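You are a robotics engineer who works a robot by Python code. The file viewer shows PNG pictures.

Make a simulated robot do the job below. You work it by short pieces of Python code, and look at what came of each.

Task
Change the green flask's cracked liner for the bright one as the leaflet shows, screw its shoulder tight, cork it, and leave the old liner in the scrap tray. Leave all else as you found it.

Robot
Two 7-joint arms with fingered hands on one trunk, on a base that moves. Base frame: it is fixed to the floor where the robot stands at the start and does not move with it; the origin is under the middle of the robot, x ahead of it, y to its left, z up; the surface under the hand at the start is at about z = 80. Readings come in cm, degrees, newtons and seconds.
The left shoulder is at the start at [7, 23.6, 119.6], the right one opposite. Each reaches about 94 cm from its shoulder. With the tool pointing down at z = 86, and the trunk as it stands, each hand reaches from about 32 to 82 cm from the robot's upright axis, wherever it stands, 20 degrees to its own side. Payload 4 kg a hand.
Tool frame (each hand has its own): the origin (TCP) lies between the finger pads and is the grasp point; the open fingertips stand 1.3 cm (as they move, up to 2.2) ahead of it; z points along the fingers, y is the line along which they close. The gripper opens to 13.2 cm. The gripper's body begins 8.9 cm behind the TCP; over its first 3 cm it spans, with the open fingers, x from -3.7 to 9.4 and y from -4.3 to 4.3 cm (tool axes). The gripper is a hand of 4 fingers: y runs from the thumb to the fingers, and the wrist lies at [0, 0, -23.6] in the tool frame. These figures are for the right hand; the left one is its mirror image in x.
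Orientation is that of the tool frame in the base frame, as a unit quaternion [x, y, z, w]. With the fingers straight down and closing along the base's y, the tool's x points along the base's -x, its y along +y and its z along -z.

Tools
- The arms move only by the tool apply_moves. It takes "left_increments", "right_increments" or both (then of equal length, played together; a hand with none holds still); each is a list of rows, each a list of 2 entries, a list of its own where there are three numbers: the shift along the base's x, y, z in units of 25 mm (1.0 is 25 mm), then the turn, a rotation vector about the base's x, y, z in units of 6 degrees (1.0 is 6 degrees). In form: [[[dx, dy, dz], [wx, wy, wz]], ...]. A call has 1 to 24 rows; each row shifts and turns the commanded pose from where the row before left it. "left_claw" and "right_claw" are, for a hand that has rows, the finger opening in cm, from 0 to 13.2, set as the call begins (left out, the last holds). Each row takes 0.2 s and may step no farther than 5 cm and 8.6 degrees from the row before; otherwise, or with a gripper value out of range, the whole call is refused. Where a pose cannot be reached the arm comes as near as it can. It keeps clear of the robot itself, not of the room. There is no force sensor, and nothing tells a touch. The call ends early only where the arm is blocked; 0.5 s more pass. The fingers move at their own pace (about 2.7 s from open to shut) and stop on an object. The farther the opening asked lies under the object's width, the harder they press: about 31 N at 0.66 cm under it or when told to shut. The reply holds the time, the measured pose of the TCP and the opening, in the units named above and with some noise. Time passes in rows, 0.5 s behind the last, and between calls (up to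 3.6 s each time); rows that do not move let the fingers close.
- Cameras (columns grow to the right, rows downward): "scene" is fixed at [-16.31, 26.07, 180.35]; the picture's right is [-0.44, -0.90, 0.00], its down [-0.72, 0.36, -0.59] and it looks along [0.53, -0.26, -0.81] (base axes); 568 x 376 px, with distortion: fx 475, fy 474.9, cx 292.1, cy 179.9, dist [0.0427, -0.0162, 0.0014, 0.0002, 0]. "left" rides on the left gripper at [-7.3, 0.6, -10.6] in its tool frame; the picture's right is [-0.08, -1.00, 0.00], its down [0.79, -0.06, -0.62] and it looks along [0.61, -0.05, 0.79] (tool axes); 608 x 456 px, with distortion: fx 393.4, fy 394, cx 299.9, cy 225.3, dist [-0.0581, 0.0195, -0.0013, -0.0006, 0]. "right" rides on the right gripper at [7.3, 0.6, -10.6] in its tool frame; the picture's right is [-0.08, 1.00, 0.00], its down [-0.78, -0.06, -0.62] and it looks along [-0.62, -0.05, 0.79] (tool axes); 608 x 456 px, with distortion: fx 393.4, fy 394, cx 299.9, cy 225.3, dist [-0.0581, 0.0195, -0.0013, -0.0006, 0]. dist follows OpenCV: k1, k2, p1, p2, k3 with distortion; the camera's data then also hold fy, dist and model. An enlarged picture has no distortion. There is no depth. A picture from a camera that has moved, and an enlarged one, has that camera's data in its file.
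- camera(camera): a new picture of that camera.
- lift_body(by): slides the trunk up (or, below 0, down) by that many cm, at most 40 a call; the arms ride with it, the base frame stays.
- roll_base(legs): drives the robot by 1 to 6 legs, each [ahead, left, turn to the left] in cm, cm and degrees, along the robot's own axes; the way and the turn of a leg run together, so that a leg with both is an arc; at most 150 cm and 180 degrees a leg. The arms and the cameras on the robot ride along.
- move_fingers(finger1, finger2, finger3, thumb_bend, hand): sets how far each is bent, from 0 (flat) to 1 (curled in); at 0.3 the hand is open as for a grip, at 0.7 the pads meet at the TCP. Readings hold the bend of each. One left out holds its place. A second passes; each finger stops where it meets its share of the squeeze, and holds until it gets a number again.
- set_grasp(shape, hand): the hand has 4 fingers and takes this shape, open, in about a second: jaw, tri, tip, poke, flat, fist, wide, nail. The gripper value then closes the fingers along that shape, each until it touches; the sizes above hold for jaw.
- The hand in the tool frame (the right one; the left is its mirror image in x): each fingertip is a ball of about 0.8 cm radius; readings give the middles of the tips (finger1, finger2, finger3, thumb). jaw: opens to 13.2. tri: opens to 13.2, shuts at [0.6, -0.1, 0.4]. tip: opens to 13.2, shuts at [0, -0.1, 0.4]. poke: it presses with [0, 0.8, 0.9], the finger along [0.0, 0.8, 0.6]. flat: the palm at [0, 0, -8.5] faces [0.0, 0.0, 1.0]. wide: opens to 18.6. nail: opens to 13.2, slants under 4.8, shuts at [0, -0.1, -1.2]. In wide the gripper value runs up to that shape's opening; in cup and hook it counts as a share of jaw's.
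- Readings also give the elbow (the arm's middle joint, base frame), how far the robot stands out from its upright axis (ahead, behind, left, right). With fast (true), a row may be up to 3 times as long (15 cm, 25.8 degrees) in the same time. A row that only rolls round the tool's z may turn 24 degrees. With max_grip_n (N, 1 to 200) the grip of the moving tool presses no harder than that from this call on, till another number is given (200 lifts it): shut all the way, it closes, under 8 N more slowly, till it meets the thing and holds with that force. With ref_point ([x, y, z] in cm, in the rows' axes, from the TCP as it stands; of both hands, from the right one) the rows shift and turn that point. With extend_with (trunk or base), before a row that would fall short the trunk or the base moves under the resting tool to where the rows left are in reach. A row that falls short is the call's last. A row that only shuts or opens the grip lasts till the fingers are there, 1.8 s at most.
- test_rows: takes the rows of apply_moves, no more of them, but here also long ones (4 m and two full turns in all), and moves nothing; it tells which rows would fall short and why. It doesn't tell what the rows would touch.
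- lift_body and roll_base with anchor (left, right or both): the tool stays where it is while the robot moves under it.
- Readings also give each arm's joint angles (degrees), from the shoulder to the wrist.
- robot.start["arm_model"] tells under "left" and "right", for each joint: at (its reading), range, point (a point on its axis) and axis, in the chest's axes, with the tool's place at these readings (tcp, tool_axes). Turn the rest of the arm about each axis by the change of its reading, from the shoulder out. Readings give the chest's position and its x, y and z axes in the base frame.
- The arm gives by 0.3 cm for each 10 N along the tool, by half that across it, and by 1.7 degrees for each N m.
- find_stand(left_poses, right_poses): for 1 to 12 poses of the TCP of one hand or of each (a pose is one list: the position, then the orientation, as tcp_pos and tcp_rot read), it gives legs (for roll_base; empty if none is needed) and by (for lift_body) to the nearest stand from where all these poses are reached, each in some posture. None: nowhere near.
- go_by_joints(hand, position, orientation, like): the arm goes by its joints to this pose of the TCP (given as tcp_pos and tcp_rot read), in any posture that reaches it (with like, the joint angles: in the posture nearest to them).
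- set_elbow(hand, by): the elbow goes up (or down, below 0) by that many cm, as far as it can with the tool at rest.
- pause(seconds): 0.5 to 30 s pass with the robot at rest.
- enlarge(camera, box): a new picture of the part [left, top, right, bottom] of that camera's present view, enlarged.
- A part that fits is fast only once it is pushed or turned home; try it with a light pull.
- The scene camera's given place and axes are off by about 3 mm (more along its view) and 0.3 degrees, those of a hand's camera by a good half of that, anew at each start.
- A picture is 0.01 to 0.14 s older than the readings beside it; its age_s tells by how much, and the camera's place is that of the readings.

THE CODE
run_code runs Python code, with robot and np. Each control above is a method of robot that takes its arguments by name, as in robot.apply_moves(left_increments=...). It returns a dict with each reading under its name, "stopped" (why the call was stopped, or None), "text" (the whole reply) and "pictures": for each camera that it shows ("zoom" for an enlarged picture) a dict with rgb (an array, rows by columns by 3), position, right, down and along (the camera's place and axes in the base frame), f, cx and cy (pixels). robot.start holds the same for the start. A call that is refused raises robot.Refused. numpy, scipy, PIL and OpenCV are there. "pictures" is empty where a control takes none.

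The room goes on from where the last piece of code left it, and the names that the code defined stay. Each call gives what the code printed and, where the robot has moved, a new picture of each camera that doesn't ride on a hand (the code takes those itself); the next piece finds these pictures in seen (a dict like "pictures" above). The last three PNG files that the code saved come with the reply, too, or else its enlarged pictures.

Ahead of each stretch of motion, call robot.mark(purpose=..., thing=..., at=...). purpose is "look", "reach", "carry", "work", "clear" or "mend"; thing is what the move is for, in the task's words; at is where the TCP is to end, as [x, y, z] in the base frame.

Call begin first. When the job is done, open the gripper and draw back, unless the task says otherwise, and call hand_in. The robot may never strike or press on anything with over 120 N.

Request:
begin()

```text
The code runs in /workdir/runs/start0.
time: 0.0
left_tcp_pos: [39.36, 11.92, 124.76]
left_tcp_rot: [-0.001, 1.0, 0.0, -0.001]
left_opening: 13.18
left_shape: jaw
left_bend: [0.3, 0.3, 0.3, 0.3]
left_fingertips: [[-2.34, 7.42, 0.49], [0.01, 7.42, 0.45], [2.3, 7.44, 0.51], [-0.04, -7.6, 0.4]]
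left_joint angles: [161.3, 22.5, -116.2, 105.0, -83.7, 63.2, -110.0]
left_elbow: [18.93, 34.21, 150.64]
right_tcp_pos: [43.4, -21.74, 117.89]
right_tcp_rot: [0.0, 1.0, -0.001, -0.001]
right_opening: 13.19
right_shape: jaw
right_bend: [0.3, 0.3, 0.3, 0.3]
right_fingertips: [[2.33, 7.41, 0.6], [-0.01, 7.35, 0.53], [-2.29, 7.42, 0.49], [-0.08, -7.47, 0.43]]
right_joint angles: [-21.0, 146.5, 51.6, 111.3, -79.2, 52.2, 63.2]
right_elbow: [19.54, -40.74, 146.95]
trunk travel left (down, up): [-67.5, 26.5]
robot x, y, heading: [-0.09, -0.27, 0.0]
stands out: [49.4, 28.8, 41.5, 48.7]
chest position: [0.25, -0.03, 119.51]
chest axes: [[1.0, 0.0, -0.0025], [0.0, 1.0, 0.0003], [0.0025, -0.0003, 1.0]]
at 0 s; pictures: scene
```

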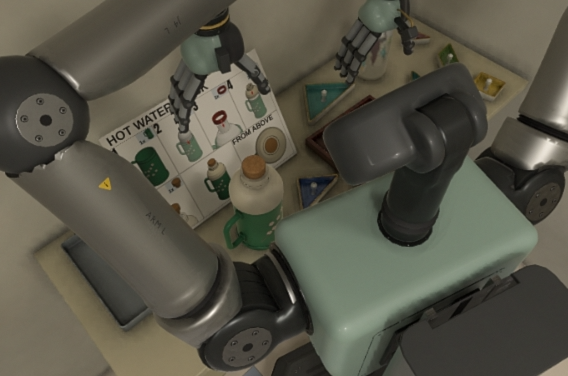

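```python
from PIL import Image
import cv2, json
def save(p,name):
    Image.fromarray(np.asarray(p['rgb']).astype(np.uint8)).save(name)
def cam(c,name=None):
    r=robot.camera(camera=c)
    p=r['pictures'][c]
    save(p,name or f'{c}.png')
    return p
print(robot.start.keys())
print(robot.start['arm_model'])
L0=cam('left');R0=cam('right')
for p in (L0,R0): print({k:v for k,v in p.items() if k!='rgb'})
z=robot.enlarge(camera='scene',box=[90,40,310,260])
save(z['pictures']['zoom'],'z.png')
print({k:v for k,v in z['pictures']['zoom'].items() if k!='rgb'}, z['pictures']['zoom']['rgb'].shape)
```

```text
dict_keys(['stopped', 'text', 'time', 'left_tcp_pos', 'left_tcp_rot', 'left_opening', 'left_shape', 'left_bend', 'left_fingertips', 'left_joint angles', 'left_elbow', 'right_tcp_pos', 'right_tcp_rot', 'right_opening', 'right_shape', 'right_bend', 'right_fingertips', 'right_joint angles', 'right_elbow', 'trunk travel left (down, up)', 'robot x, y, heading', 'stands out', 'chest position', 'chest axes', 'pictures', 'arm_model'])
{'left': {'at': [161.32, 22.48, -116.18, 104.98, -83.69, 63.19, -110.05], 'range': [[-66.0, 170.0], [-23.0, 147.0], [-147.0, 147.0], [2.0, 144.0], [-84.0, 84.0], [-115.0, 115.0], [-172.0, 172.0]], 'point': [[6.7, 16.27, 0.04], [6.7, 23.59, 0.04], [9.76, 27.58, 9.16], [18.56, 34.28, 31.05], [32.02, 9.56, 32.53], [38.61, 11.96, 29.01], [38.63, 11.96, 23.51]], 'axis': [[0.0, -1.0, 0.0003], [-0.9481, 0.0001, 0.3179], [-0.2938, -0.3826, -0.876], [0.7973, 0.4075, -0.4454], [-0.4201, -0.1553, -0.8941], [-0.3433, 0.9392, -0.0019], [-0.004, 0.0006, 1.0]], 'slides': [False, False, False, False, False, False, False], 'tcp': [38.71, 11.95, 5.38], 'tool_axes': [[-1.0, -0.0006, -0.004], [-0.0006, 1.0, -0.0006], [0.004, -0.0006, -1.0]]}, 'right': {'at': [-20.98, 146.49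, 51.57, 111.32, -79.17, 52.22, 63.16], 'range': [[-66.0, 170.0], [-23.0, 147.0], [-147.0, 147.0], [2.0, 144.0], [-84.0, 84.0], [-115.0, 115.0], [-172.0, 172.0]], 'point': [[6.7, -16.18, 0.05], [6.7, -23.51, 0.05], [9.79, -29.26, 8.18], [19.3, -40.63, 27.7], [37.16, -18.82, 27.02], [42.72, -21.62, 22.24], [42.74, -21.63, 16.74]], 'axis': [[0.0, -1.0, 0.0003], [-0.9346, 0.0001, 0.3557], [0.2966, -0.5518, 0.7795], [-0.6101, 0.5184, 0.5992], [0.5434, -0.2765, 0.7926], [0.4516, 0.8922, 0.0015], [0.004, -0.0003, -1.0]], 'slides': [False, False, False, False, False, False, False], 'tcp': [42.81, -21.63, -1.4], 'tool_axes': [[-1.0, 0.0001, -0.004], [0.0001, 1.0, -0.0003], [0.004, -0.0003, -1.0]]}}
{'position': array([ 46.76,  12.57, 135.3 ]), 'right': array([ 7.720e-02, -9.971e-01, -1.000e-04]), 'down': array([-0.7837, -0.0608,  0.6182]), 'along': array([-0.6163, -0.0476, -0.7861]), 'f': 393.4, 'cx': 299.9, 'cy': 225.3, 'fy': 394.0, 'dist': array([-0.0581,  0.0195, -0.0013, -0.0006,  0.    ]), 'model': 'radial', 'age_s': 0.109}
{'position': array([ 36.07, -21.19, 128.46]), 'right': array([ 0.0774,  0.997 , -0.0019]), 'down': array([ 0.786 , -0.0598,  0.6153]), 'along': array([ 0.6132, -0.0491, -0.7883]), 'f': 393.4, 'cx': 299.9, 'cy': 225.3, 'fy': 394.0, 'dist': array([-0.0581,  0.0195, -0.0013, -0.0006,  0.    ]), 'model': 'radial', 'age_s': 0.1}
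{'position': array([-16.31,  26.07, 180.35]), 'right': array([-0.4444, -0.8958,  0.    ]), 'down': array([-0.725 ,  0.3597, -0.5874]), 'along': array([ 0.5262, -0.2611, -0.8093]), 'f': 814.6, 'cx': 440.7, 'cy': 239.3, 'age_s': 0.091} (377, 568, 3)
at 0 s; pictures: left.png, right.png, z.png
```

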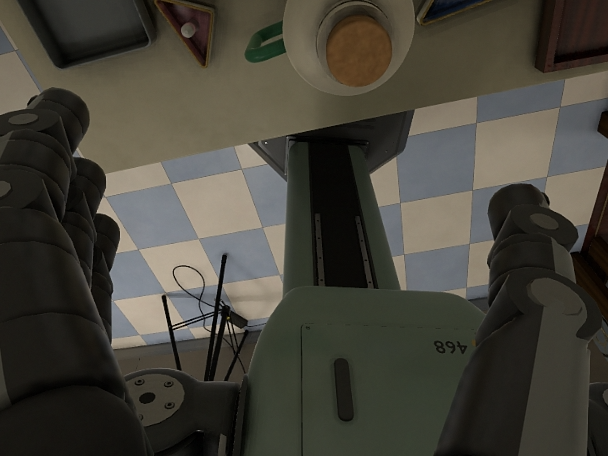

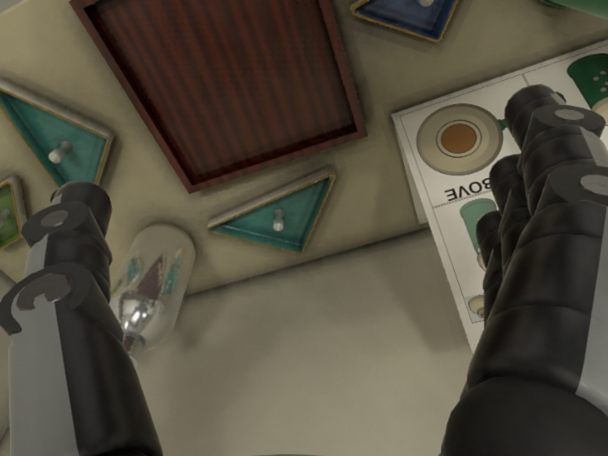

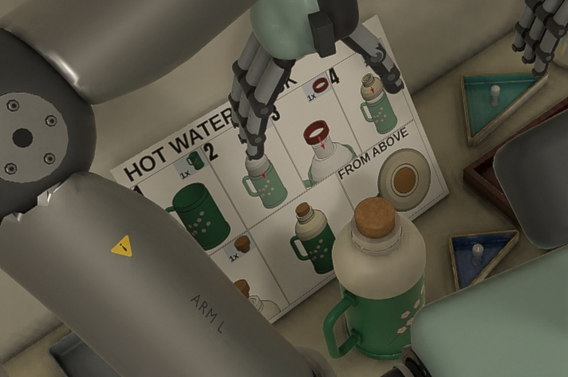

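```python
def zoom(c,box,name):
    z=robot.enlarge(camera=c,box=box)['pictures']['zoom']
    save(z,name); return z
zoom('scene',[170,60,290,150],'z1.png')
zoom('scene',[120,120,240,230],'z2.png')
zoom('scene',[195,125,300,260],'z3.png')
```

```text
at 0 s; pictures: z1.png, z2.png, z3.png
```

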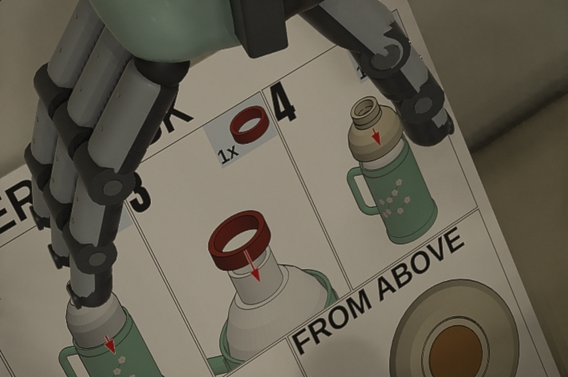

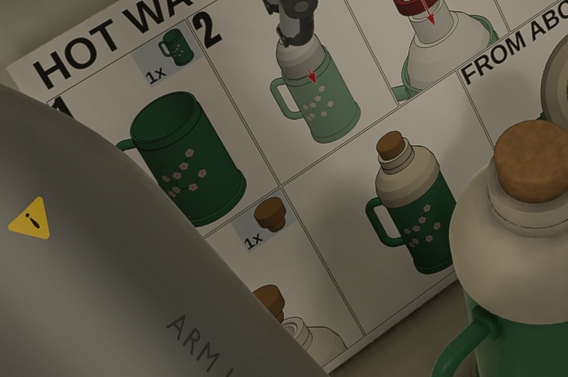

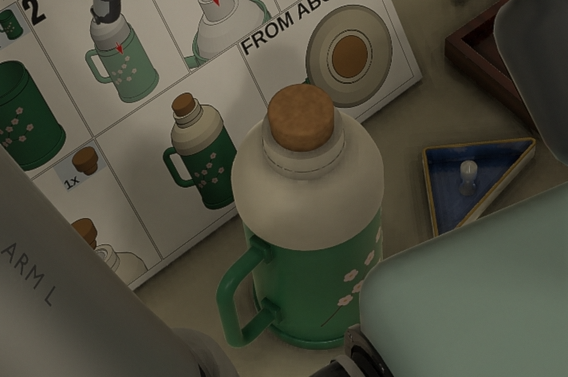

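```python
zoom('scene',[300,0,540,160],'z1.png')
zoom('right',[60,200,240,400],'z2.png')
zoom('left',[230,0,440,130],'z3.png')
```

```text
at 0 s; pictures: z1.png, z2.png, z3.png
```

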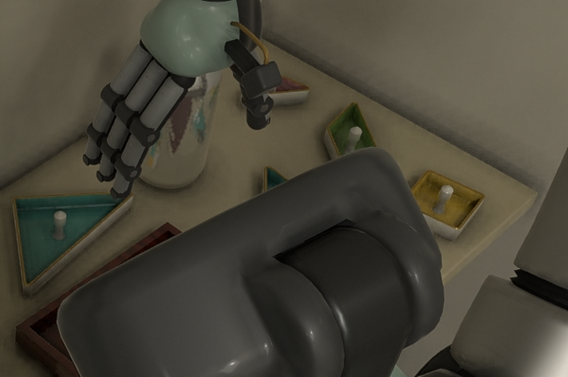

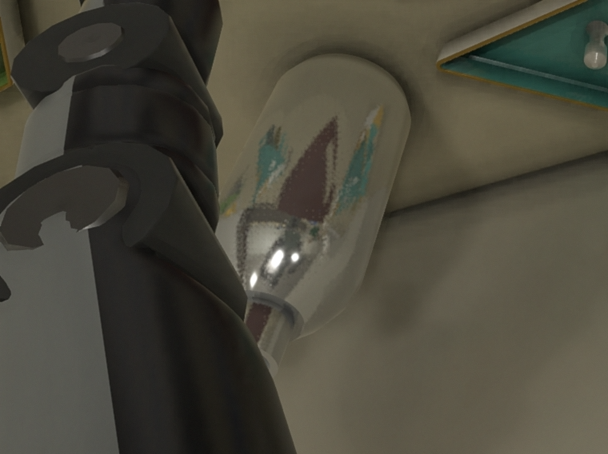

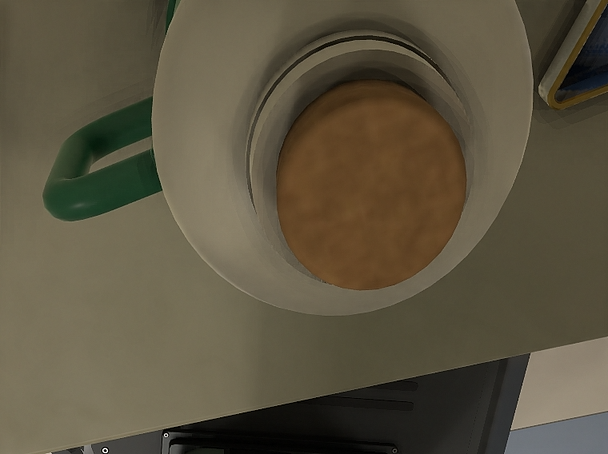

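```python
from scipy.spatial.transform import Rotation as Rot
S0=cam('scene')
def ray(p,u,v):
    fx=p['f'];fy=p.get('fy',fx)
    if 'dist' in p and p['dist'] is not None:
        K=np.array([[fx,0,p['cx']],[0,fy,p['cy']],[0,0,1]])
        xy=cv2.undistortPoints(np.array([[[u,v]]],float),K,np.array(p['dist'],float))[0,0]
    else: xy=((u-p['cx'])/fx,(v-p['cy'])/fy)
    d=xy[0]*np.array(p['right'])+xy[1]*np.array(p['down'])+np.array(p['along'])
    return np.array(p['position'],float),d/np.linalg.norm(d)
def onz(p,u,v,z):
    o,d=ray(p,u,v); return o+d*(z-o[2])/d[2]
def tri(*obs):
    A=np.zeros((3,3));b=np.zeros(3);rs=[]
    for p,u,v in obs:
        o,d=ray(p,u,v);M=np.eye(3)-np.outer(d,d);A+=M;b+=M@o;rs.append((o,M))
    x=np.linalg.solve(A,b)
    return x,[round(float(np.linalg.norm(M@(x-o))),2) for o,M in rs]
def proj(p,X):
    X=np.atleast_2d(np.array(X,float))-np.array(p['position'])
    x=X@np.array(p['right']);y=X@np.array(p['down']);z=X@np.array(p['along'])
    x=x/z;y=y/z
    if 'dist' in p and p['dist'] is not None:
        k1,k2,p1,p2,k3=p['dist'];r2=x*x+y*y;s=1+k1*r2+k2*r2*r2+k3*r2**3
        x,y=x*s+2*p1*x*y+p2*(r2+2*x*x),y*s+p1*(r2+2*y*y)+2*p2*x*y
    return np.stack([p['f']*x+p['cx'],p.get('fy',p['f'])*y+p['cy']],1)
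np.set_printoptions(precision=2,suppress=True)
print('cork top',tri((S0,254,167),(L0,359,52)))
print('blue knob',tri((S0,314,185),(R0,427,1)))
print('teal knob',tri((S0,324,92),(R0,279,222)))
print('teal corner',tri((S0,304,85),(R0,302,251)))
print('teal corner',tri((S0,355,84),(R0,208,227)))
print('leaflet corner',tri((S0,298,152),(R0,392,114)))
for n,p,pts in [('table near edge',L0,[(80,175),(300,132),(600,72)]),('gray tray',L0,[(58,68),(155,38)]),('wood tray',R0,[(190,190),(365,135),(75,5),(325,0)]),('wood',L0,[(540,70)]),('liner',R0,[(160,255)]),('far edge',R0,[(190,293),(420,230)]),('scene table',S0,[(33,255),(528,80),(110,376)]),('gray S',S0,[(62,243),(125,328)])]:
    print(n,[onz(p,u,v,80) for u,v in pts])
zoom('scene',[20,200,200,376],'z1.png')
zoom('left',[0,0,240,180],'z2.png')
zoom('right',[60,0,380,240],'z3.png')
```

```text
cork top (array([ 39.28,   7.31, 104.49]), [0.26, 0.26])
blue knob (array([42.91, -9.12, 83.83]), [0.31, 0.31])
teal knob (array([ 69.35, -26.73,  84.9 ]), [0.17, 0.17])
teal corner (array([ 76.85, -24.11,  82.61]), [0.02, 0.02])
teal corner (array([ 70.43, -37.6 ,  83.03]), [0.24, 0.24])
leaflet corner (array([ 55.83, -11.36,  81.39]), [0.17, 0.17])
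table near edge [array([11.08, 46.21, 80.  ]), array([21.25, 10.59, 80.  ]), array([ 33.89, -30.77,  80.  ])]
gray tray [array([28.41, 44.81, 80.  ]), array([33.17, 30.68, 80.  ])]
wood tray [array([ 66.01, -39.78,  80.  ]), array([ 59.27, -14.4 ,  80.  ]), array([ 41.01, -46.72,  80.  ]), array([ 42.91, -19.05,  80.  ])]
wood [array([ 33.34, -22.03,  80.  ])]
liner [array([ 78.28, -48.06,  80.  ])]
far edge [array([ 87.81, -45.35,  80.  ]), array([76.16, -5.29, 80.  ])]
scene table [array([56.41, 57.02, 80.  ]), array([ 50.76, -87.37,  80.  ]), array([21.89, 47.57, 80.  ])]
gray S [array([56.63, 50.51, 80.  ]), array([30.02, 42.5 , 80.  ])]
at 0 s; pictures: z1.png, z2.png, z3.png
```

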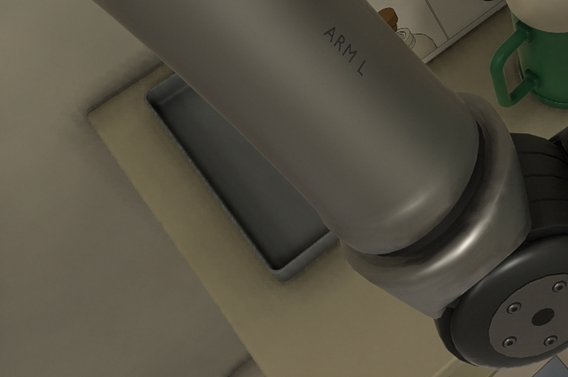

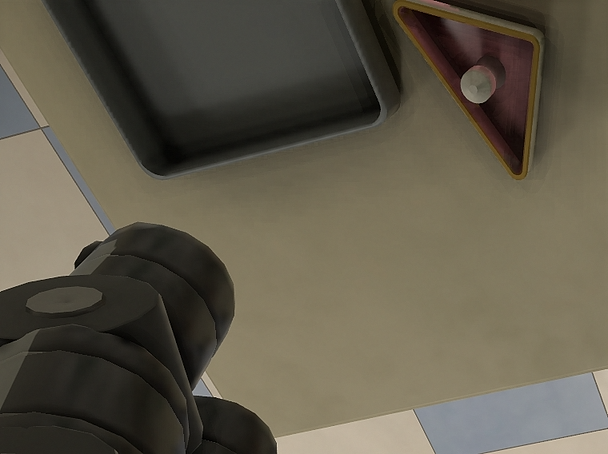

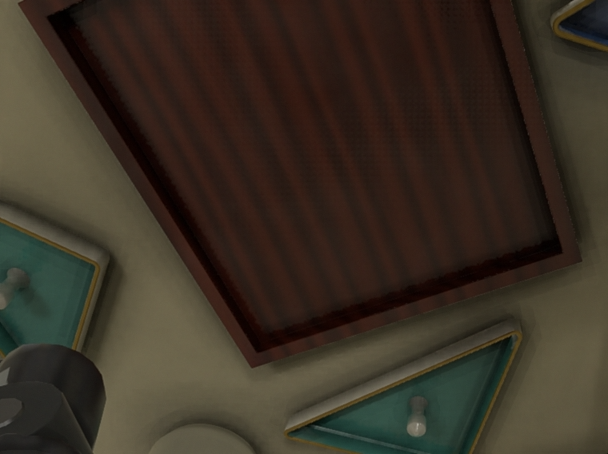

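```python
def up(p,name,s=2,gain=1.5):
    im=np.clip(np.asarray(p['rgb']).astype(float)*gain,0,255).astype(np.uint8)
    im=cv2.resize(im,None,fx=s,fy=s,interpolation=cv2.INTER_CUBIC)
    Image.fromarray(im).save(name)
ZA=robot.enlarge(camera='scene',box=[208,148,302,210])['pictures']['zoom'];up(ZA,'z1.png')
ZB=robot.enlarge(camera='scene',box=[208,196,302,258])['pictures']['zoom'];up(ZB,'z2.png')
ZC=robot.enlarge(camera='left',box=[240,0,420,135])['pictures']['zoom'];up(ZC,'z3.png')
```

```text
at 0 s; pictures: z1.png, z2.png, z3.png
```

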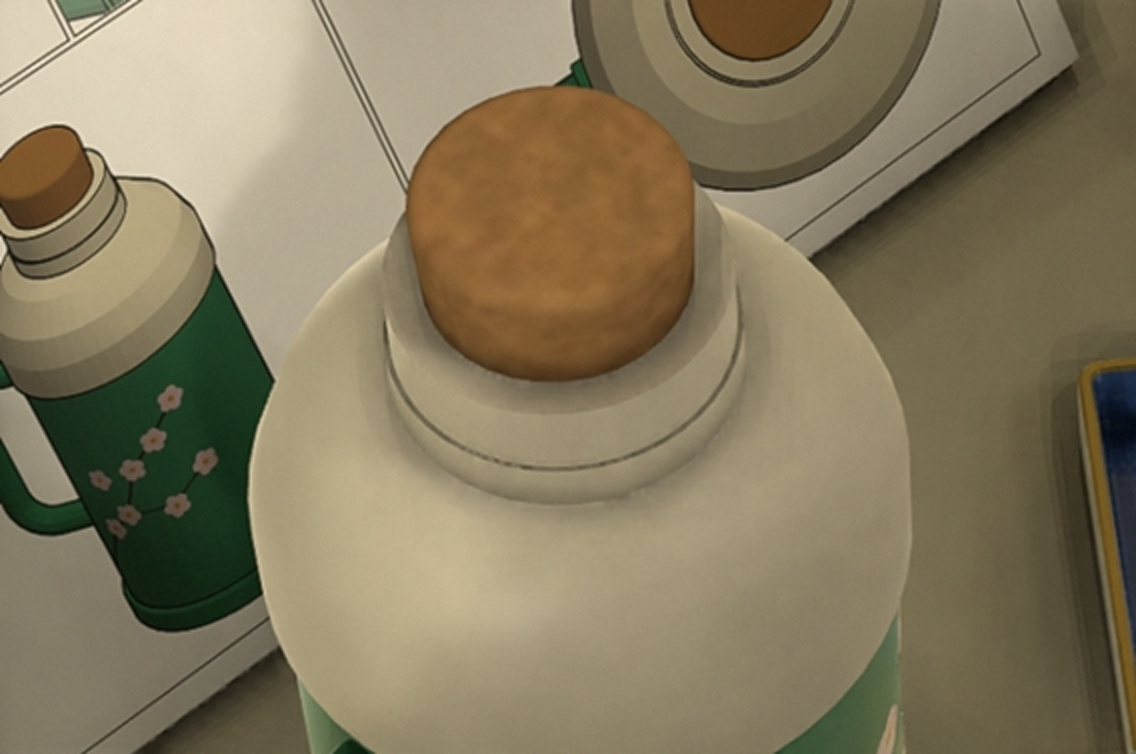

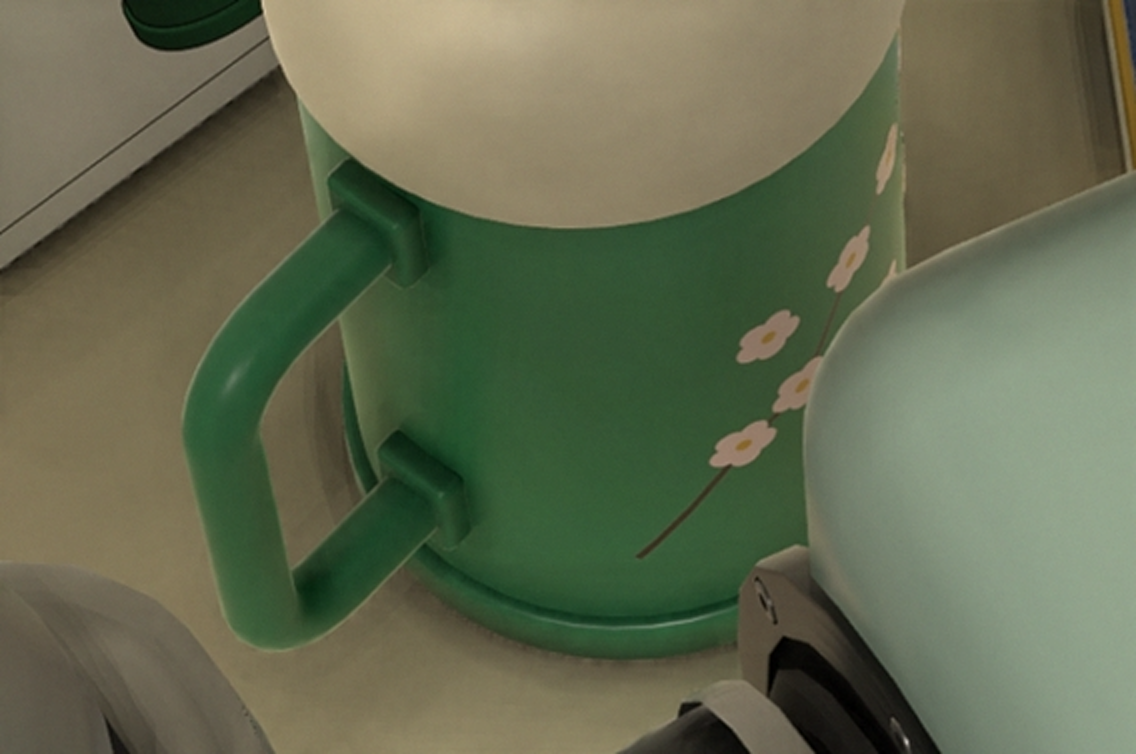

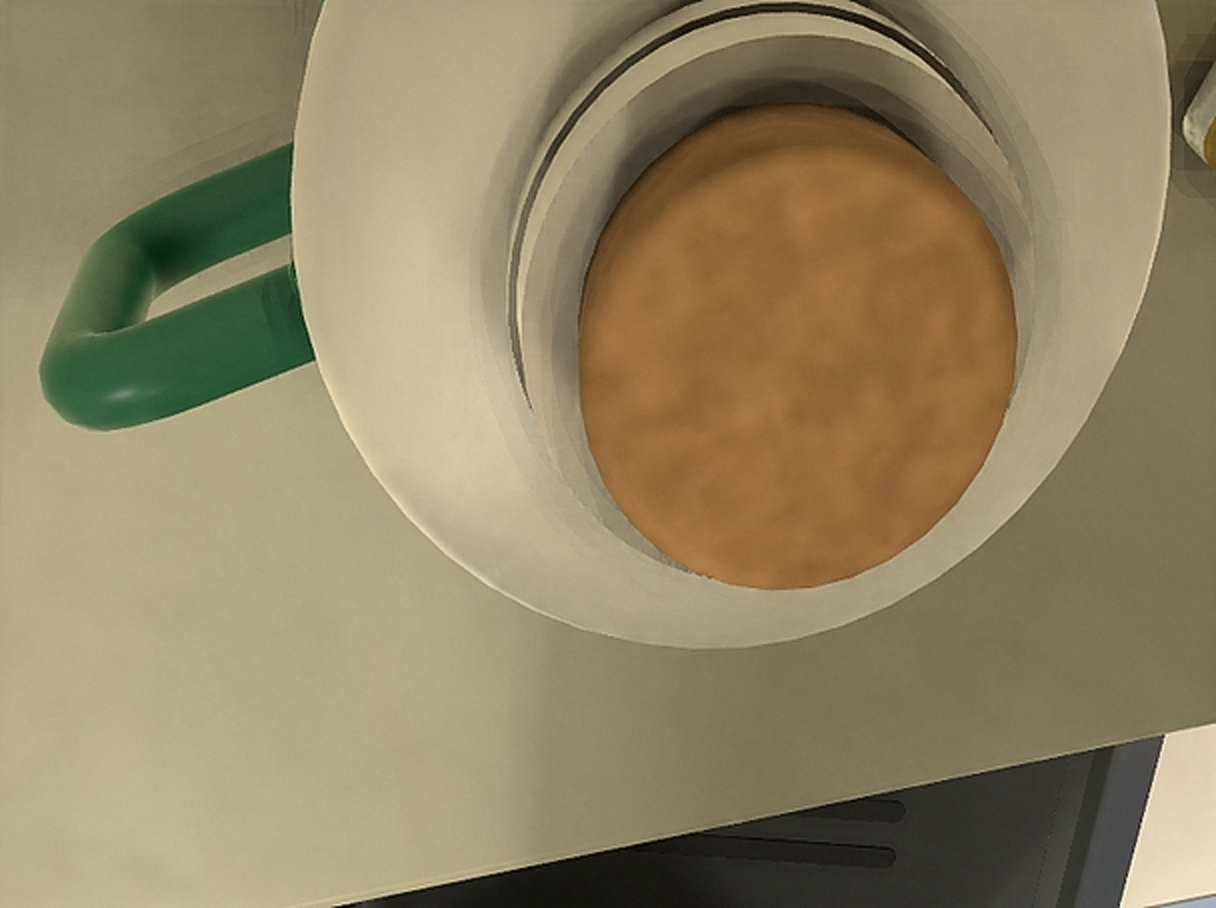

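```python
from scipy.optimize import least_squares
def fitc(obs,x0,fix={},s=2):
    # obs: list of (pic,[(u,v)..]) in s-times pictures
    names=['x','y','z','r'];free=[i for i,n in enumerate(names) if n not in fix]
    def full(q):
        a=np.array(x0,float);a[free]=q
        for n,v in fix.items(): a[names.index(n)]=v
        return a
    def res(q):
        a=full(q);o=[]
        for p,pts in obs:
            for u,v in pts:
                X=onz(p,(u+.5)/s-.5,(v+.5)/s-.5,a[2]);o.append(np.hypot(X[0]-a[0],X[1]-a[1])-a[3])
        return o
    r=least_squares(res,np.array(x0,float)[free])
    return full(r.x),np.round(np.std(r.fun),3)
ct=fitc([(ZA,[(408,205),(693,195),(560,86),(555,315),(450,120),(660,120)]),(ZC,[(584,385),(1017,345),(785,589),(800,142),(650,530),(950,505)])],[39,7,104,2]);print('cork top',ct)
x,y=ct[0][:2]
print('cork bottom S',fitc([(ZA,[(428,310),(555,380),(690,295),(480,362),(640,355)])],[x,y,103,2],{'x':x,'y':y}))
print('neck top',fitc([(ZA,[(384,275),(560,413),(735,265),(450,380),(680,365)]),(ZC,[(800,35),(650,95),(545,230),(950,100),(528,350)])],[x,y,102,2.6]))
print('groove',fitc([(ZA,[(388,350),(555,468),(742,330),(450,438),(670,435)]),(ZC,[(790,8),(650,55),(545,160),(920,50),(514,300)])],[x,y,102,2.6]))
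print('skirt low',fitc([(ZB,[(300,100),(420,197),(580,228),(750,185),(890,50)])],[x,y,95,5],{'x':x,'y':y}))
print('skirt sil',fitc([(ZC,[(292,200),(330,390),(500,590),(710,648),(1000,530),(1130,335),(1170,100),(320,10)])],[x,y,97,5],{'x':x,'y':y}))
print('skirt sil free',fitc([(ZC,[(292,200),(330,390),(500,590),(710,648),(1000,530),(1130,335),(1170,100),(320,10)]),(ZA,[(249,490),(910,500),(300,330),(850,320)])],[x,y,97,5]))
print('base',fitc([(ZB,[(345,420),(420,578),(620,659),(735,645),(510,635)])],[x,y,80,5],{'z':80}))
print('base',fitc([(ZB,[(345,420),(420,578),(620,659),(735,645),(510,635)])],[x,y,80,5],{'x':x,'y':y}))
print('handle top',tri((ZB,225/2,400/2),(ZC,90/2,378/2)),'low',tri((ZB,265/2,610/2),(ZC,130/2,260/2)))
```

```text
cork top (array([ 39.35,   7.35, 105.37,   2.38]), np.float64(0.217))
cork bottom S (array([ 39.35,   7.35, 103.54,   2.29]), np.float64(0.205))
neck top (array([ 39.26,   7.3 , 103.82,   3.09]), np.float64(0.218))
groove (array([ 39.25,   7.29, 102.49,   3.24]), np.float64(0.2))
skirt low (array([39.35,  7.35, 95.88,  5.84]), np.float64(0.193))
skirt sil (array([39.35,  7.35, 96.12,  6.18]), np.float64(0.164))
skirt sil free (array([39.28,  7.44, 97.05,  5.98]), np.float64(0.209))
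base (array([39.32,  6.76, 80.  ,  6.07]), np.float64(0.003))
base (array([39.35,  7.35, 79.37,  5.5 ]), np.float64(0.148))
handle top (array([35.29, 16.29, 92.95]), [0.35, 0.35]) low (array([35.3 , 16.36, 85.27]), [0.3, 0.3])
at 0 s; pictures: none, as the robot has not moved
```

```python
def topdown(pics,z=80,xr=(5,100),yr=(-95,65),s=7):
    H=int((xr[1]-xr[0])*s);W=int((yr[1]-yr[0])*s)
    X=xr[1]-np.arange(H)/s;Y=yr[1]-np.arange(W)/s
    G=np.stack(np.meshgrid(X,Y,indexing='ij'),-1).reshape(-1,2);G=np.c_[G,np.full(len(G),z)]
    out=np.zeros((H,W,3),np.uint8)
    for p in pics:
        D=G-np.array(p['position']);zz=D@np.array(p['along'])
        rr=np.hypot(D@np.array(p['right']),D@np.array(p['down']))/np.maximum(zz,1e-6)
        uv=proj(p,G).reshape(H,W,2).astype(np.float32);im=np.asarray(p['rgb']).astype(np.uint8)
        ok=((zz>1)&(rr<1.1)).reshape(H,W)&(uv[...,0]>=0)&(uv[...,0]<im.shape[1]-1)&(uv[...,1]>=0)&(uv[...,1]<im.shape[0]-1)
        w=cv2.remap(im,uv[...,0],uv[...,1],cv2.INTER_LINEAR);out[ok]=w[ok]
    out=np.clip(out*1.5,0,255).astype(np.uint8)
    for x in range(int(np.ceil(xr[0]/10))*10,int(xr[1]),10):
        r=int((xr[1]-x)*s);cv2.line(out,(0,r),(W,r),(255,255,0),1);cv2.putText(out,str(x),(2,r-2),0,.4,(255,255,255))
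    for y in range(int(np.ceil(yr[0]/10))*10,int(yr[1]),10):
        c=int((yr[1]-y)*s);cv2.line(out,(c,0),(c,H),(255,255,0),1);cv2.putText(out,str(y),(c+2,12),0,.4,(255,255,255))
    return out
Image.fromarray(topdown([S0,R0,L0])).save('map.png')

ST=dict(robot.start)
def Rdown(yaw): return Rot.from_euler('z',yaw,degrees=True)*Rot.from_quat([0,1,0,0])
def Rside(th,hand='right',tilt=0):
    t=np.radians(th);k=np.radians(tilt)
    a=np.array([np.cos(t)*np.cos(k),np.sin(t)*np.cos(k),-np.sin(k)])
    upv=np.array([np.cos(t)*np.sin(k),np.sin(t)*np.sin(k),np.cos(k)])
    x=upv if hand=='right' else -upv
    return Rot.from_matrix(np.c_[x,np.cross(a,x),a])
CMD={h:[np.array(ST[h+'_tcp_pos'],float),Rot.from_quat(ST[h+'_tcp_rot'])] for h in('left','right')}
def mkrows(start,poses):
    rows=[];p,R=start
    for q,Q in poses:
        rows.append([list(map(float,(np.array(q)-p)/2.5)),list(map(float,np.degrees((Q*R.inv()).as_rotvec())/6))]);p,R=np.array(q,float),Q
    return rows
AM=robot.start['arm_model']
def fk(h,q,st=None):
    st=st or ST;m=AM[h];C=np.array(st['chest axes']).T;c0=np.array(st['chest position'])
    Rm=np.eye(3);t=np.zeros(3);pts=[]
    for i in range(7):
        a=np.array(m['axis'][i]);a=a/np.linalg.norm(a);pt=np.array(m['point'][i])
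        pts.append(c0+C@(Rm@pt+t))
        Ri=Rot.from_rotvec(a*np.radians(q[i]-m['at'][i])).as_matrix()
        t=t+Rm@(pt-Ri@pt);Rm=Rm@Ri
    return c0+C@(Rm@np.array(m['tcp'])+t),Rot.from_matrix(C@Rm@np.array(m['tool_axes']).T),np.array(pts)
def ik(h,p,R,q0,st=None,w=0.01):
    lo,hi=np.array(AM[h]['range']).T
    def res(q):
        a,B,_=fk(h,q,st);return np.r_[a-p,np.degrees((B*R.inv()).as_rotvec())*.5,w*(q-q0)*.1]
    r=least_squares(res,np.clip(q0,lo+.1,hi-.1),bounds=(lo,hi));return r.x,np.linalg.norm(r.fun[:6])
FX=np.array([39.3,7.3])
for th in(50,65,80,95,110):
  for tilt in (0,15):
    q=np.array(ST['right_joint angles'],float);p0,Ra=CMD['right'];R1=Rside(th,'right',tilt);p1=np.r_[FX,90]
    for s in np.linspace(0,1,8)[1:]:
        q,e=ik('right',p0+(p1-p0)*s,Rot.from_rotvec((R1*Ra.inv()).as_rotvec()*s)*Ra,q)
    print(th,tilt,q.round(),round(e,2),fk('right',q)[2][3],round(np.degrees((R1*Ra.inv()).magnitude())))
for yaw in(-60,0,90,180):
    q,e=ik('left',np.r_[FX,103],Rdown(yaw),np.array(ST['left_joint angles'],float)+np.r_[np.zeros(6),yaw]);print(yaw,q.round(),round(e,2),fk('left',q)[2][3])
```

```text
50 0 [-66. 147.  17. 142.  50. -26. 161.] 14.4 [ 35.24 -41.67 128.87] 145
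50 15 [-66. 147.  26. 144.  34. -36. 172.] 10.18 [ 35.39 -41.31 129.12] 141
65 0 [-66. 147.  15. 137.  49. -11. 161.] 12.12 [ 35.21 -41.75 128.82] 135
65 15 [-66. 147.  23. 139.  36. -20. 167.] 7.94 [ 35.34 -41.45 129.02] 130
80 0 [-66. 147.  16. 132.  46.   3. 162.] 10.8 [ 35.22 -41.72 128.84] 126
80 15 [-66. 147.  23. 133.  33.  -3. 165.] 6.59 [ 35.34 -41.45 129.01] 119
95 0 [-66. 147.  19. 126.  42.  17. 164.] 10.65 [ 35.27 -41.61 128.9 ] 117
95 15 [-66. 147.  25. 126.  29.  13. 165.] 6.51 [ 35.37 -41.35 129.09] 108
110 0 [-66. 147.  22. 121.  37.  31. 165.] 11.65 [ 35.33 -41.46 129.01] 109
110 15 [-66. 147.  29. 120.  24.  28. 163.] 7.72 [ 35.43 -41.2  129.21] 99
-60 [ 136.   23. -113.  125.  -62.   32. -138.] 0.0 [ 30.84  34.42 142.52]
0 [ 136.   23. -113.  125.  -62.   32.  -78.] 0.0 [ 30.84  34.41 142.52]
90 [ 136.   23. -113.  125.  -62.   32.   12.] 0.0 [ 30.84  34.4  142.52]
180 [ 136.   23. -113.  125.  -62.   32.  102.] 0.0 [ 30.84  34.41 142.52]
at 0 s; pictures: map.png
```

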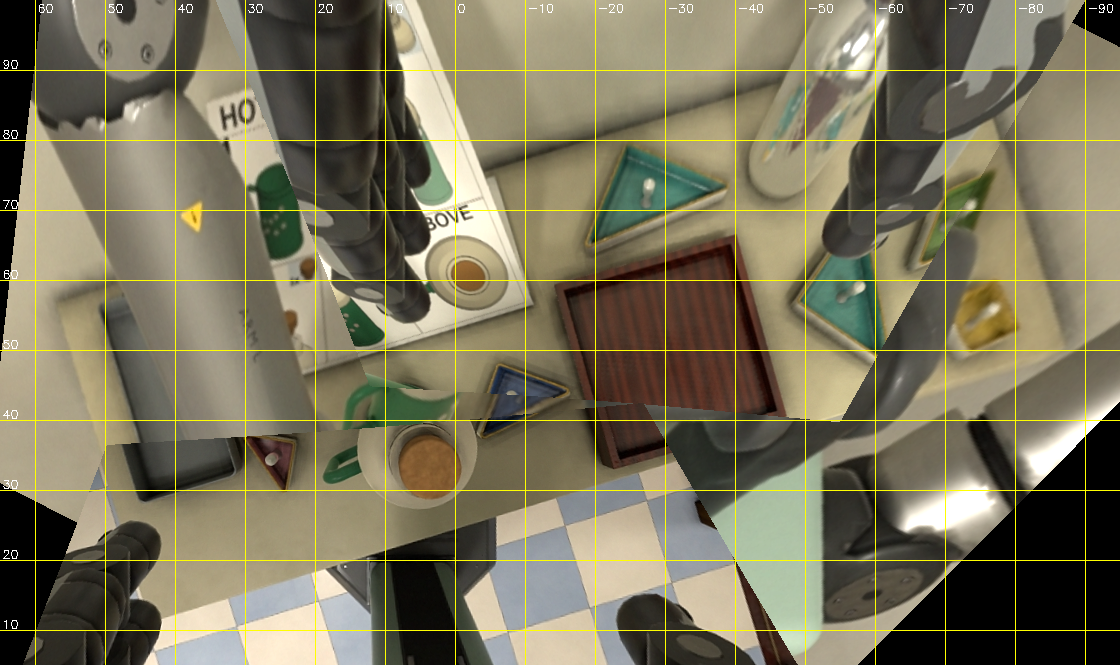

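```python
rng=np.random.default_rng(0)
def allik(h,p,R,n=40,st=None):
    lo,hi=np.array(AM[h]['range']).T;out=[]
    for i in range(n):
        q,e=ik(h,p,R,rng.uniform(lo,hi),st,w=0.001)
        if e<.2: out.append(q)
    return out
for th in (70,100):
    print(th)
    for q in sorted(allik('right',np.r_[FX,90],Rside(th,'right',0),25),key=lambda q:q[2]): print(q.round(),fk('right',q)[2][3])
for th,tilt in ((70,0),(100,0),(90,20)):
    R1=Rside(th,'right',tilt);a=R1.apply([0,0,1]);p1=np.r_[FX,90]
    r=robot.test_rows(right_increments=mkrows(CMD['right'],[(p1-12*a,R1),(p1,R1)]));print(th,tilt,r['text'])
```

```text
70
[  70.   39. -135.  121.   48.   -0.  139.] [ 32.83 -43.75 107.78]
[ 41.  50. -96. 123.  20.   4. 130.] [ 23.02 -47.97 100.52]
[ -6.  31. -32. 122. -30.   3. 114.] [  6.5  -39.95  88.76]
[-10.  24. -24. 122. -39.   2. 111.] [  4.36 -36.62  87.31]
[-13.  16. -16. 121. -49.  -0. 108.] [  2.54 -32.52  86.12]
100
[  75.   39. -125.  105.   24.   35.  153.] [ 34.05 -43.48 110.34]
[  63.   44. -105.  106.    6.   37.  144.] [ 30.67 -45.42 106.3 ]
[  61.   44. -103.  106.    3.   37.  143.] [ 30.21 -45.56 105.72]
[ 38.  42. -69. 105. -27.  35. 130.] [ 24.83 -44.85  98.49]
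[ 37.  42. -66. 105. -29.  35. 129.] [ 24.47 -44.63  97.99]
[ 30.  39. -56. 104. -38.  33. 125.] [ 22.93 -43.4   95.73]
[ 15.  22. -26. 100. -71.  21. 112.] [ 18.38 -35.28  88.75]
[ 15.  20. -24.  99. -73.  20. 111.] [ 18.15 -34.5   88.38]
[ 13.  14. -16.  98. -82.  15. 108.] [ 17.41 -31.38  87.2 ]
70 0 right hand would fall short: row 1, 2 (row 1: joint 1 at its end (1 is at the shoulder); short by 5.2 cm and 20.0 degrees; another posture of the arm reaches the last pose; with extend_with the robot looks for a place from which the rows are in reach)
right fingertips at the last pose, as now bent (base frame): [[46.3, 5.3, 92.4], [46.3, 5.3, 90.1], [46.3, 5.3, 87.8], [32.3, 10.3, 90.1]]
100 0 right hand would fall short: row 1, 2 (row 1: joint 1, 2 at its end (1 is at the shoulder); short by 6.0 cm and 20.0 degrees; another posture of the arm reaches the last pose; with extend_with the robot looks for a place from which the rows are in reach)
right fingertips at the last pose, as now bent (base frame): [[46.4, 9.1, 92.4], [46.4, 9.1, 90.1], [46.4, 9.1, 87.8], [31.7, 6.5, 90.1]]
90 20 right hand would fall short: row 2 (row 2: joint 1, 2 at its end (1 is at the shoulder); short by 7.1 cm and 0.0 degrees; another posture of the arm reaches the last pose; with extend_with the robot looks for a place from which the rows are in reach)
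right fingertips at the last pose, as now bent (base frame): [[46.6, 8.6, 92.1], [46.6, 7.8, 89.9], [46.6, 7.0, 87.7], [31.7, 7.8, 89.9]]
at 0 s; pictures: scene
```

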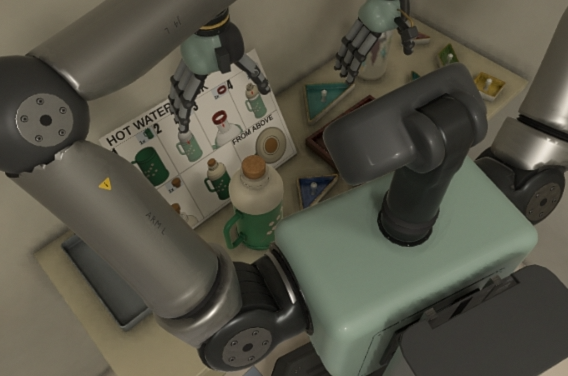

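```python
q0=np.array(ST['right_joint angles'],float)
def sim(h,q0,q1,n=11):
    for s in np.linspace(0,1,n):
        q=q0+(q1-q0)*s;p,R,P=fk(h,q);print(round(s,2),p,'z',R.apply([0,0,1]),'elbow',P[3],'wrist',P[5])
for th,tilt,p in((85,15,[38,-12,99]),(80,30,[37,-12,102])):
  for like in ([41,50,-96,123,20,4,130],[0,40,-35,122,-30,3,114]):
    q1,e=ik('right',np.array(p,float),Rside(th,'right',tilt),np.array(like,float));print(q1.round(),e)
    sim('right',q0,q1,9)
```

```text
[ 59.  86. -81. 132. -15.  33. 149.] 0.00019305520824921486
0.0 [ 43.07 -21.66 118.  ] z [ 0. -0. -1.] elbow [ 19.63 -40.66 147.15] wrist [ 43.03 -21.65 141.64]
0.12 [ 43.84 -28.68 116.85] z [ 0.06  0.08 -0.99] elbow [ 14.71 -44.97 145.93] wrist [ 42.35 -30.67 140.36]
0.25 [ 43.44 -33.81 114.24] z [ 0.12  0.2  -0.97] elbow [ 10.37 -48.9  143.23] wrist [ 40.61 -38.64 137.21]
0.38 [ 42.67 -36.2  110.44] z [ 0.17  0.35 -0.92] elbow [  7.04 -52.28 139.29] wrist [ 38.63 -44.5  132.2 ]
0.5 [ 42.08 -35.49 106.2 ] z [ 0.21  0.51 -0.83] elbow [  5.05 -54.98 134.51] wrist [ 37.1  -47.56 125.9 ]
0.62 [ 41.73 -31.88 102.45] z [ 0.23  0.67 -0.71] elbow [  4.59 -56.91 129.38] wrist [ 36.37 -47.62 119.26]
0.75 [ 41.28 -26.07  99.92] z [ 0.21  0.8  -0.56] elbow [  5.68 -58.04 124.47] wrist [ 36.28 -44.96 113.22]
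0.88 [ 40.18 -19.07  98.86] z [ 0.16  0.9  -0.41] elbow [  8.13 -58.39 120.28] wrist [ 36.34 -40.34 108.44]
1.0 [ 38. -12.  99.] z [ 0.08  0.96 -0.26] elbow [ 11.64 -58.02 117.23] wrist [ 36.01 -34.75 105.12]
[ -5.  69.  -4. 132. -41.  31. 143.] 0.00027147731056928806
0.0 [ 43.07 -21.66 118.  ] z [ 0. -0. -1.] elbow [ 19.63 -40.66 147.15] wrist [ 43.03 -21.65 141.64]
0.12 [ 43.59 -25.51 115.55] z [ 0.01  0.12 -0.99] elbow [ 17.81 -45.68 144.2 ] wrist [ 43.32 -28.43 139.01]
0.25 [ 43.5  -28.1  112.32] z [ 0.02  0.26 -0.97] elbow [ 15.93 -50.03 140.38] wrist [ 42.97 -34.17 135.16]
0.38 [ 42.98 -29.15 108.63] z [ 0.03  0.4  -0.92] elbow [ 14.1  -53.57 135.77] wrist [ 42.16 -38.51 130.32]
0.5 [ 42.21 -28.51 104.94] z [ 0.05  0.54 -0.84] elbow [ 12.44 -56.18 130.52] wrist [ 41.06 -41.19 124.85]
0.62 [ 41.29 -26.21 101.7 ] z [ 0.06  0.67 -0.74] elbow [ 11.04 -57.77 124.82] wrist [ 39.82 -42.08 119.15]
0.75 [ 40.29 -22.44  99.38] z [ 0.07  0.79 -0.6 ] elbow [  9.96 -58.28 118.85] wrist [ 38.54 -41.18 113.69]
0.88 [ 39.21 -17.55  98.39] z [ 0.08  0.89 -0.44] elbow [  9.25 -57.69 112.82] wrist [ 37.27 -38.64 108.88]
1.0 [ 38. -12.  99.] z [ 0.08  0.96 -0.26] elbow [  8.93 -56.01 106.95] wrist [ 36.01 -34.75 105.12]
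[ 67.  89. -71. 143. -32.  21. 164.] 0.0003029856554940011
0.0 [ 43.07 -21.66 118.  ] z [ 0. -0. -1.] elbow [ 19.63 -40.66 147.15] wrist [ 43.03 -21.65 141.64]
0.12 [ 43.4  -28.98 117.47] z [ 0.09  0.04 -1.  ] elbow [ 14.19 -44.77 146.24] wrist [ 41.29 -29.9  141.  ]
0.25 [ 42.63 -34.28 115.43] z [ 0.16  0.12 -0.98] elbow [  9.4  -48.54 143.73] wrist [ 38.84 -37.   138.6 ]
0.38 [ 41.66 -36.76 112.09] z [ 0.22  0.22 -0.95] elbow [  5.75 -51.82 139.9 ] wrist [ 36.45 -42.07 134.53]
0.5 [ 41.06 -36.1  108.22] z [ 0.27  0.36 -0.89] elbow [  3.58 -54.51 135.21] wrist [ 34.76 -44.57 129.38]
0.62 [ 40.86 -32.46 104.79] z [ 0.29  0.5  -0.81] elbow [  3.1  -56.51 130.22] wrist [ 34.01 -44.35 124.04]
0.75 [ 40.56 -26.52 102.54] z [ 0.28  0.64 -0.71] elbow [  4.29 -57.79 125.53] wrist [ 33.92 -41.72 119.39]
0.88 [ 39.46 -19.31 101.71] z [ 0.23  0.76 -0.6 ] elbow [  6.92 -58.35 121.69] wrist [ 33.93 -37.35 115.96]
1.0 [ 37. -12. 102.] z [ 0.15  0.85 -0.5 ] elbow [ 10.59 -58.22 119.14] wrist [ 33.44 -32.16 113.82]
[  5.  77.  -0. 143. -47.  20. 162.] 0.00039729273155348293
0.0 [ 43.07 -21.66 118.  ] z [ 0. -0. -1.] elbow [ 19.63 -40.66 147.15] wrist [ 43.03 -21.65 141.64]
0.12 [ 43.35 -25.66 115.95] z [ 0.04  0.08 -1.  ] elbow [ 17.36 -45.21 144.81] wrist [ 42.43 -27.52 139.5 ]
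0.25 [ 43.1  -28.33 113.18] z [ 0.07  0.17 -0.98] elbow [ 15.19 -49.23 141.64] wrist [ 41.41 -32.37 136.41]
0.38 [ 42.53 -29.4  109.98] z [ 0.1   0.28 -0.96] elbow [ 13.27 -52.61 137.73] wrist [ 40.14 -35.91 132.58]
0.5 [ 41.78 -28.75 106.74] z [ 0.13  0.39 -0.91] elbow [ 11.72 -55.27 133.2 ] wrist [ 38.79 -37.98 128.3 ]
0.62 [ 40.92 -26.43 103.92] z [ 0.15  0.51 -0.85] elbow [ 10.64 -57.12 128.2 ] wrist [ 37.44 -38.52 123.93]
0.75 [ 39.92 -22.6  101.96] z [ 0.16  0.63 -0.76] elbow [ 10.09 -58.11 122.9 ] wrist [ 36.13 -37.59 119.84]
0.88 [ 38.67 -17.64 101.23] z [ 0.16  0.75 -0.64] elbow [ 10.12 -58.21 117.48] wrist [ 34.83 -35.37 116.38]
1.0 [ 37. -12. 102.] z [ 0.15  0.85 -0.5 ] elbow [ 10.73 -57.41 112.15] wrist [ 33.44 -32.16 113.83]
at 0 s; pictures: none, as the robot has not moved
```

```python
ZD=robot.enlarge(camera='scene',box=[330,10,430,90])['pictures']['zoom'];up(ZD,'z1.png')
ZE=robot.enlarge(camera='right',box=[60,210,260,380])['pictures']['zoom'];up(ZE,'z2.png')
Image.fromarray(topdown([R0,S0,L0],z=0,xr=(-70,60),yr=(-100,80),s=6)).save('map.png')
```

```text
at 0 s; pictures: z1.png, z2.png, map.png
```

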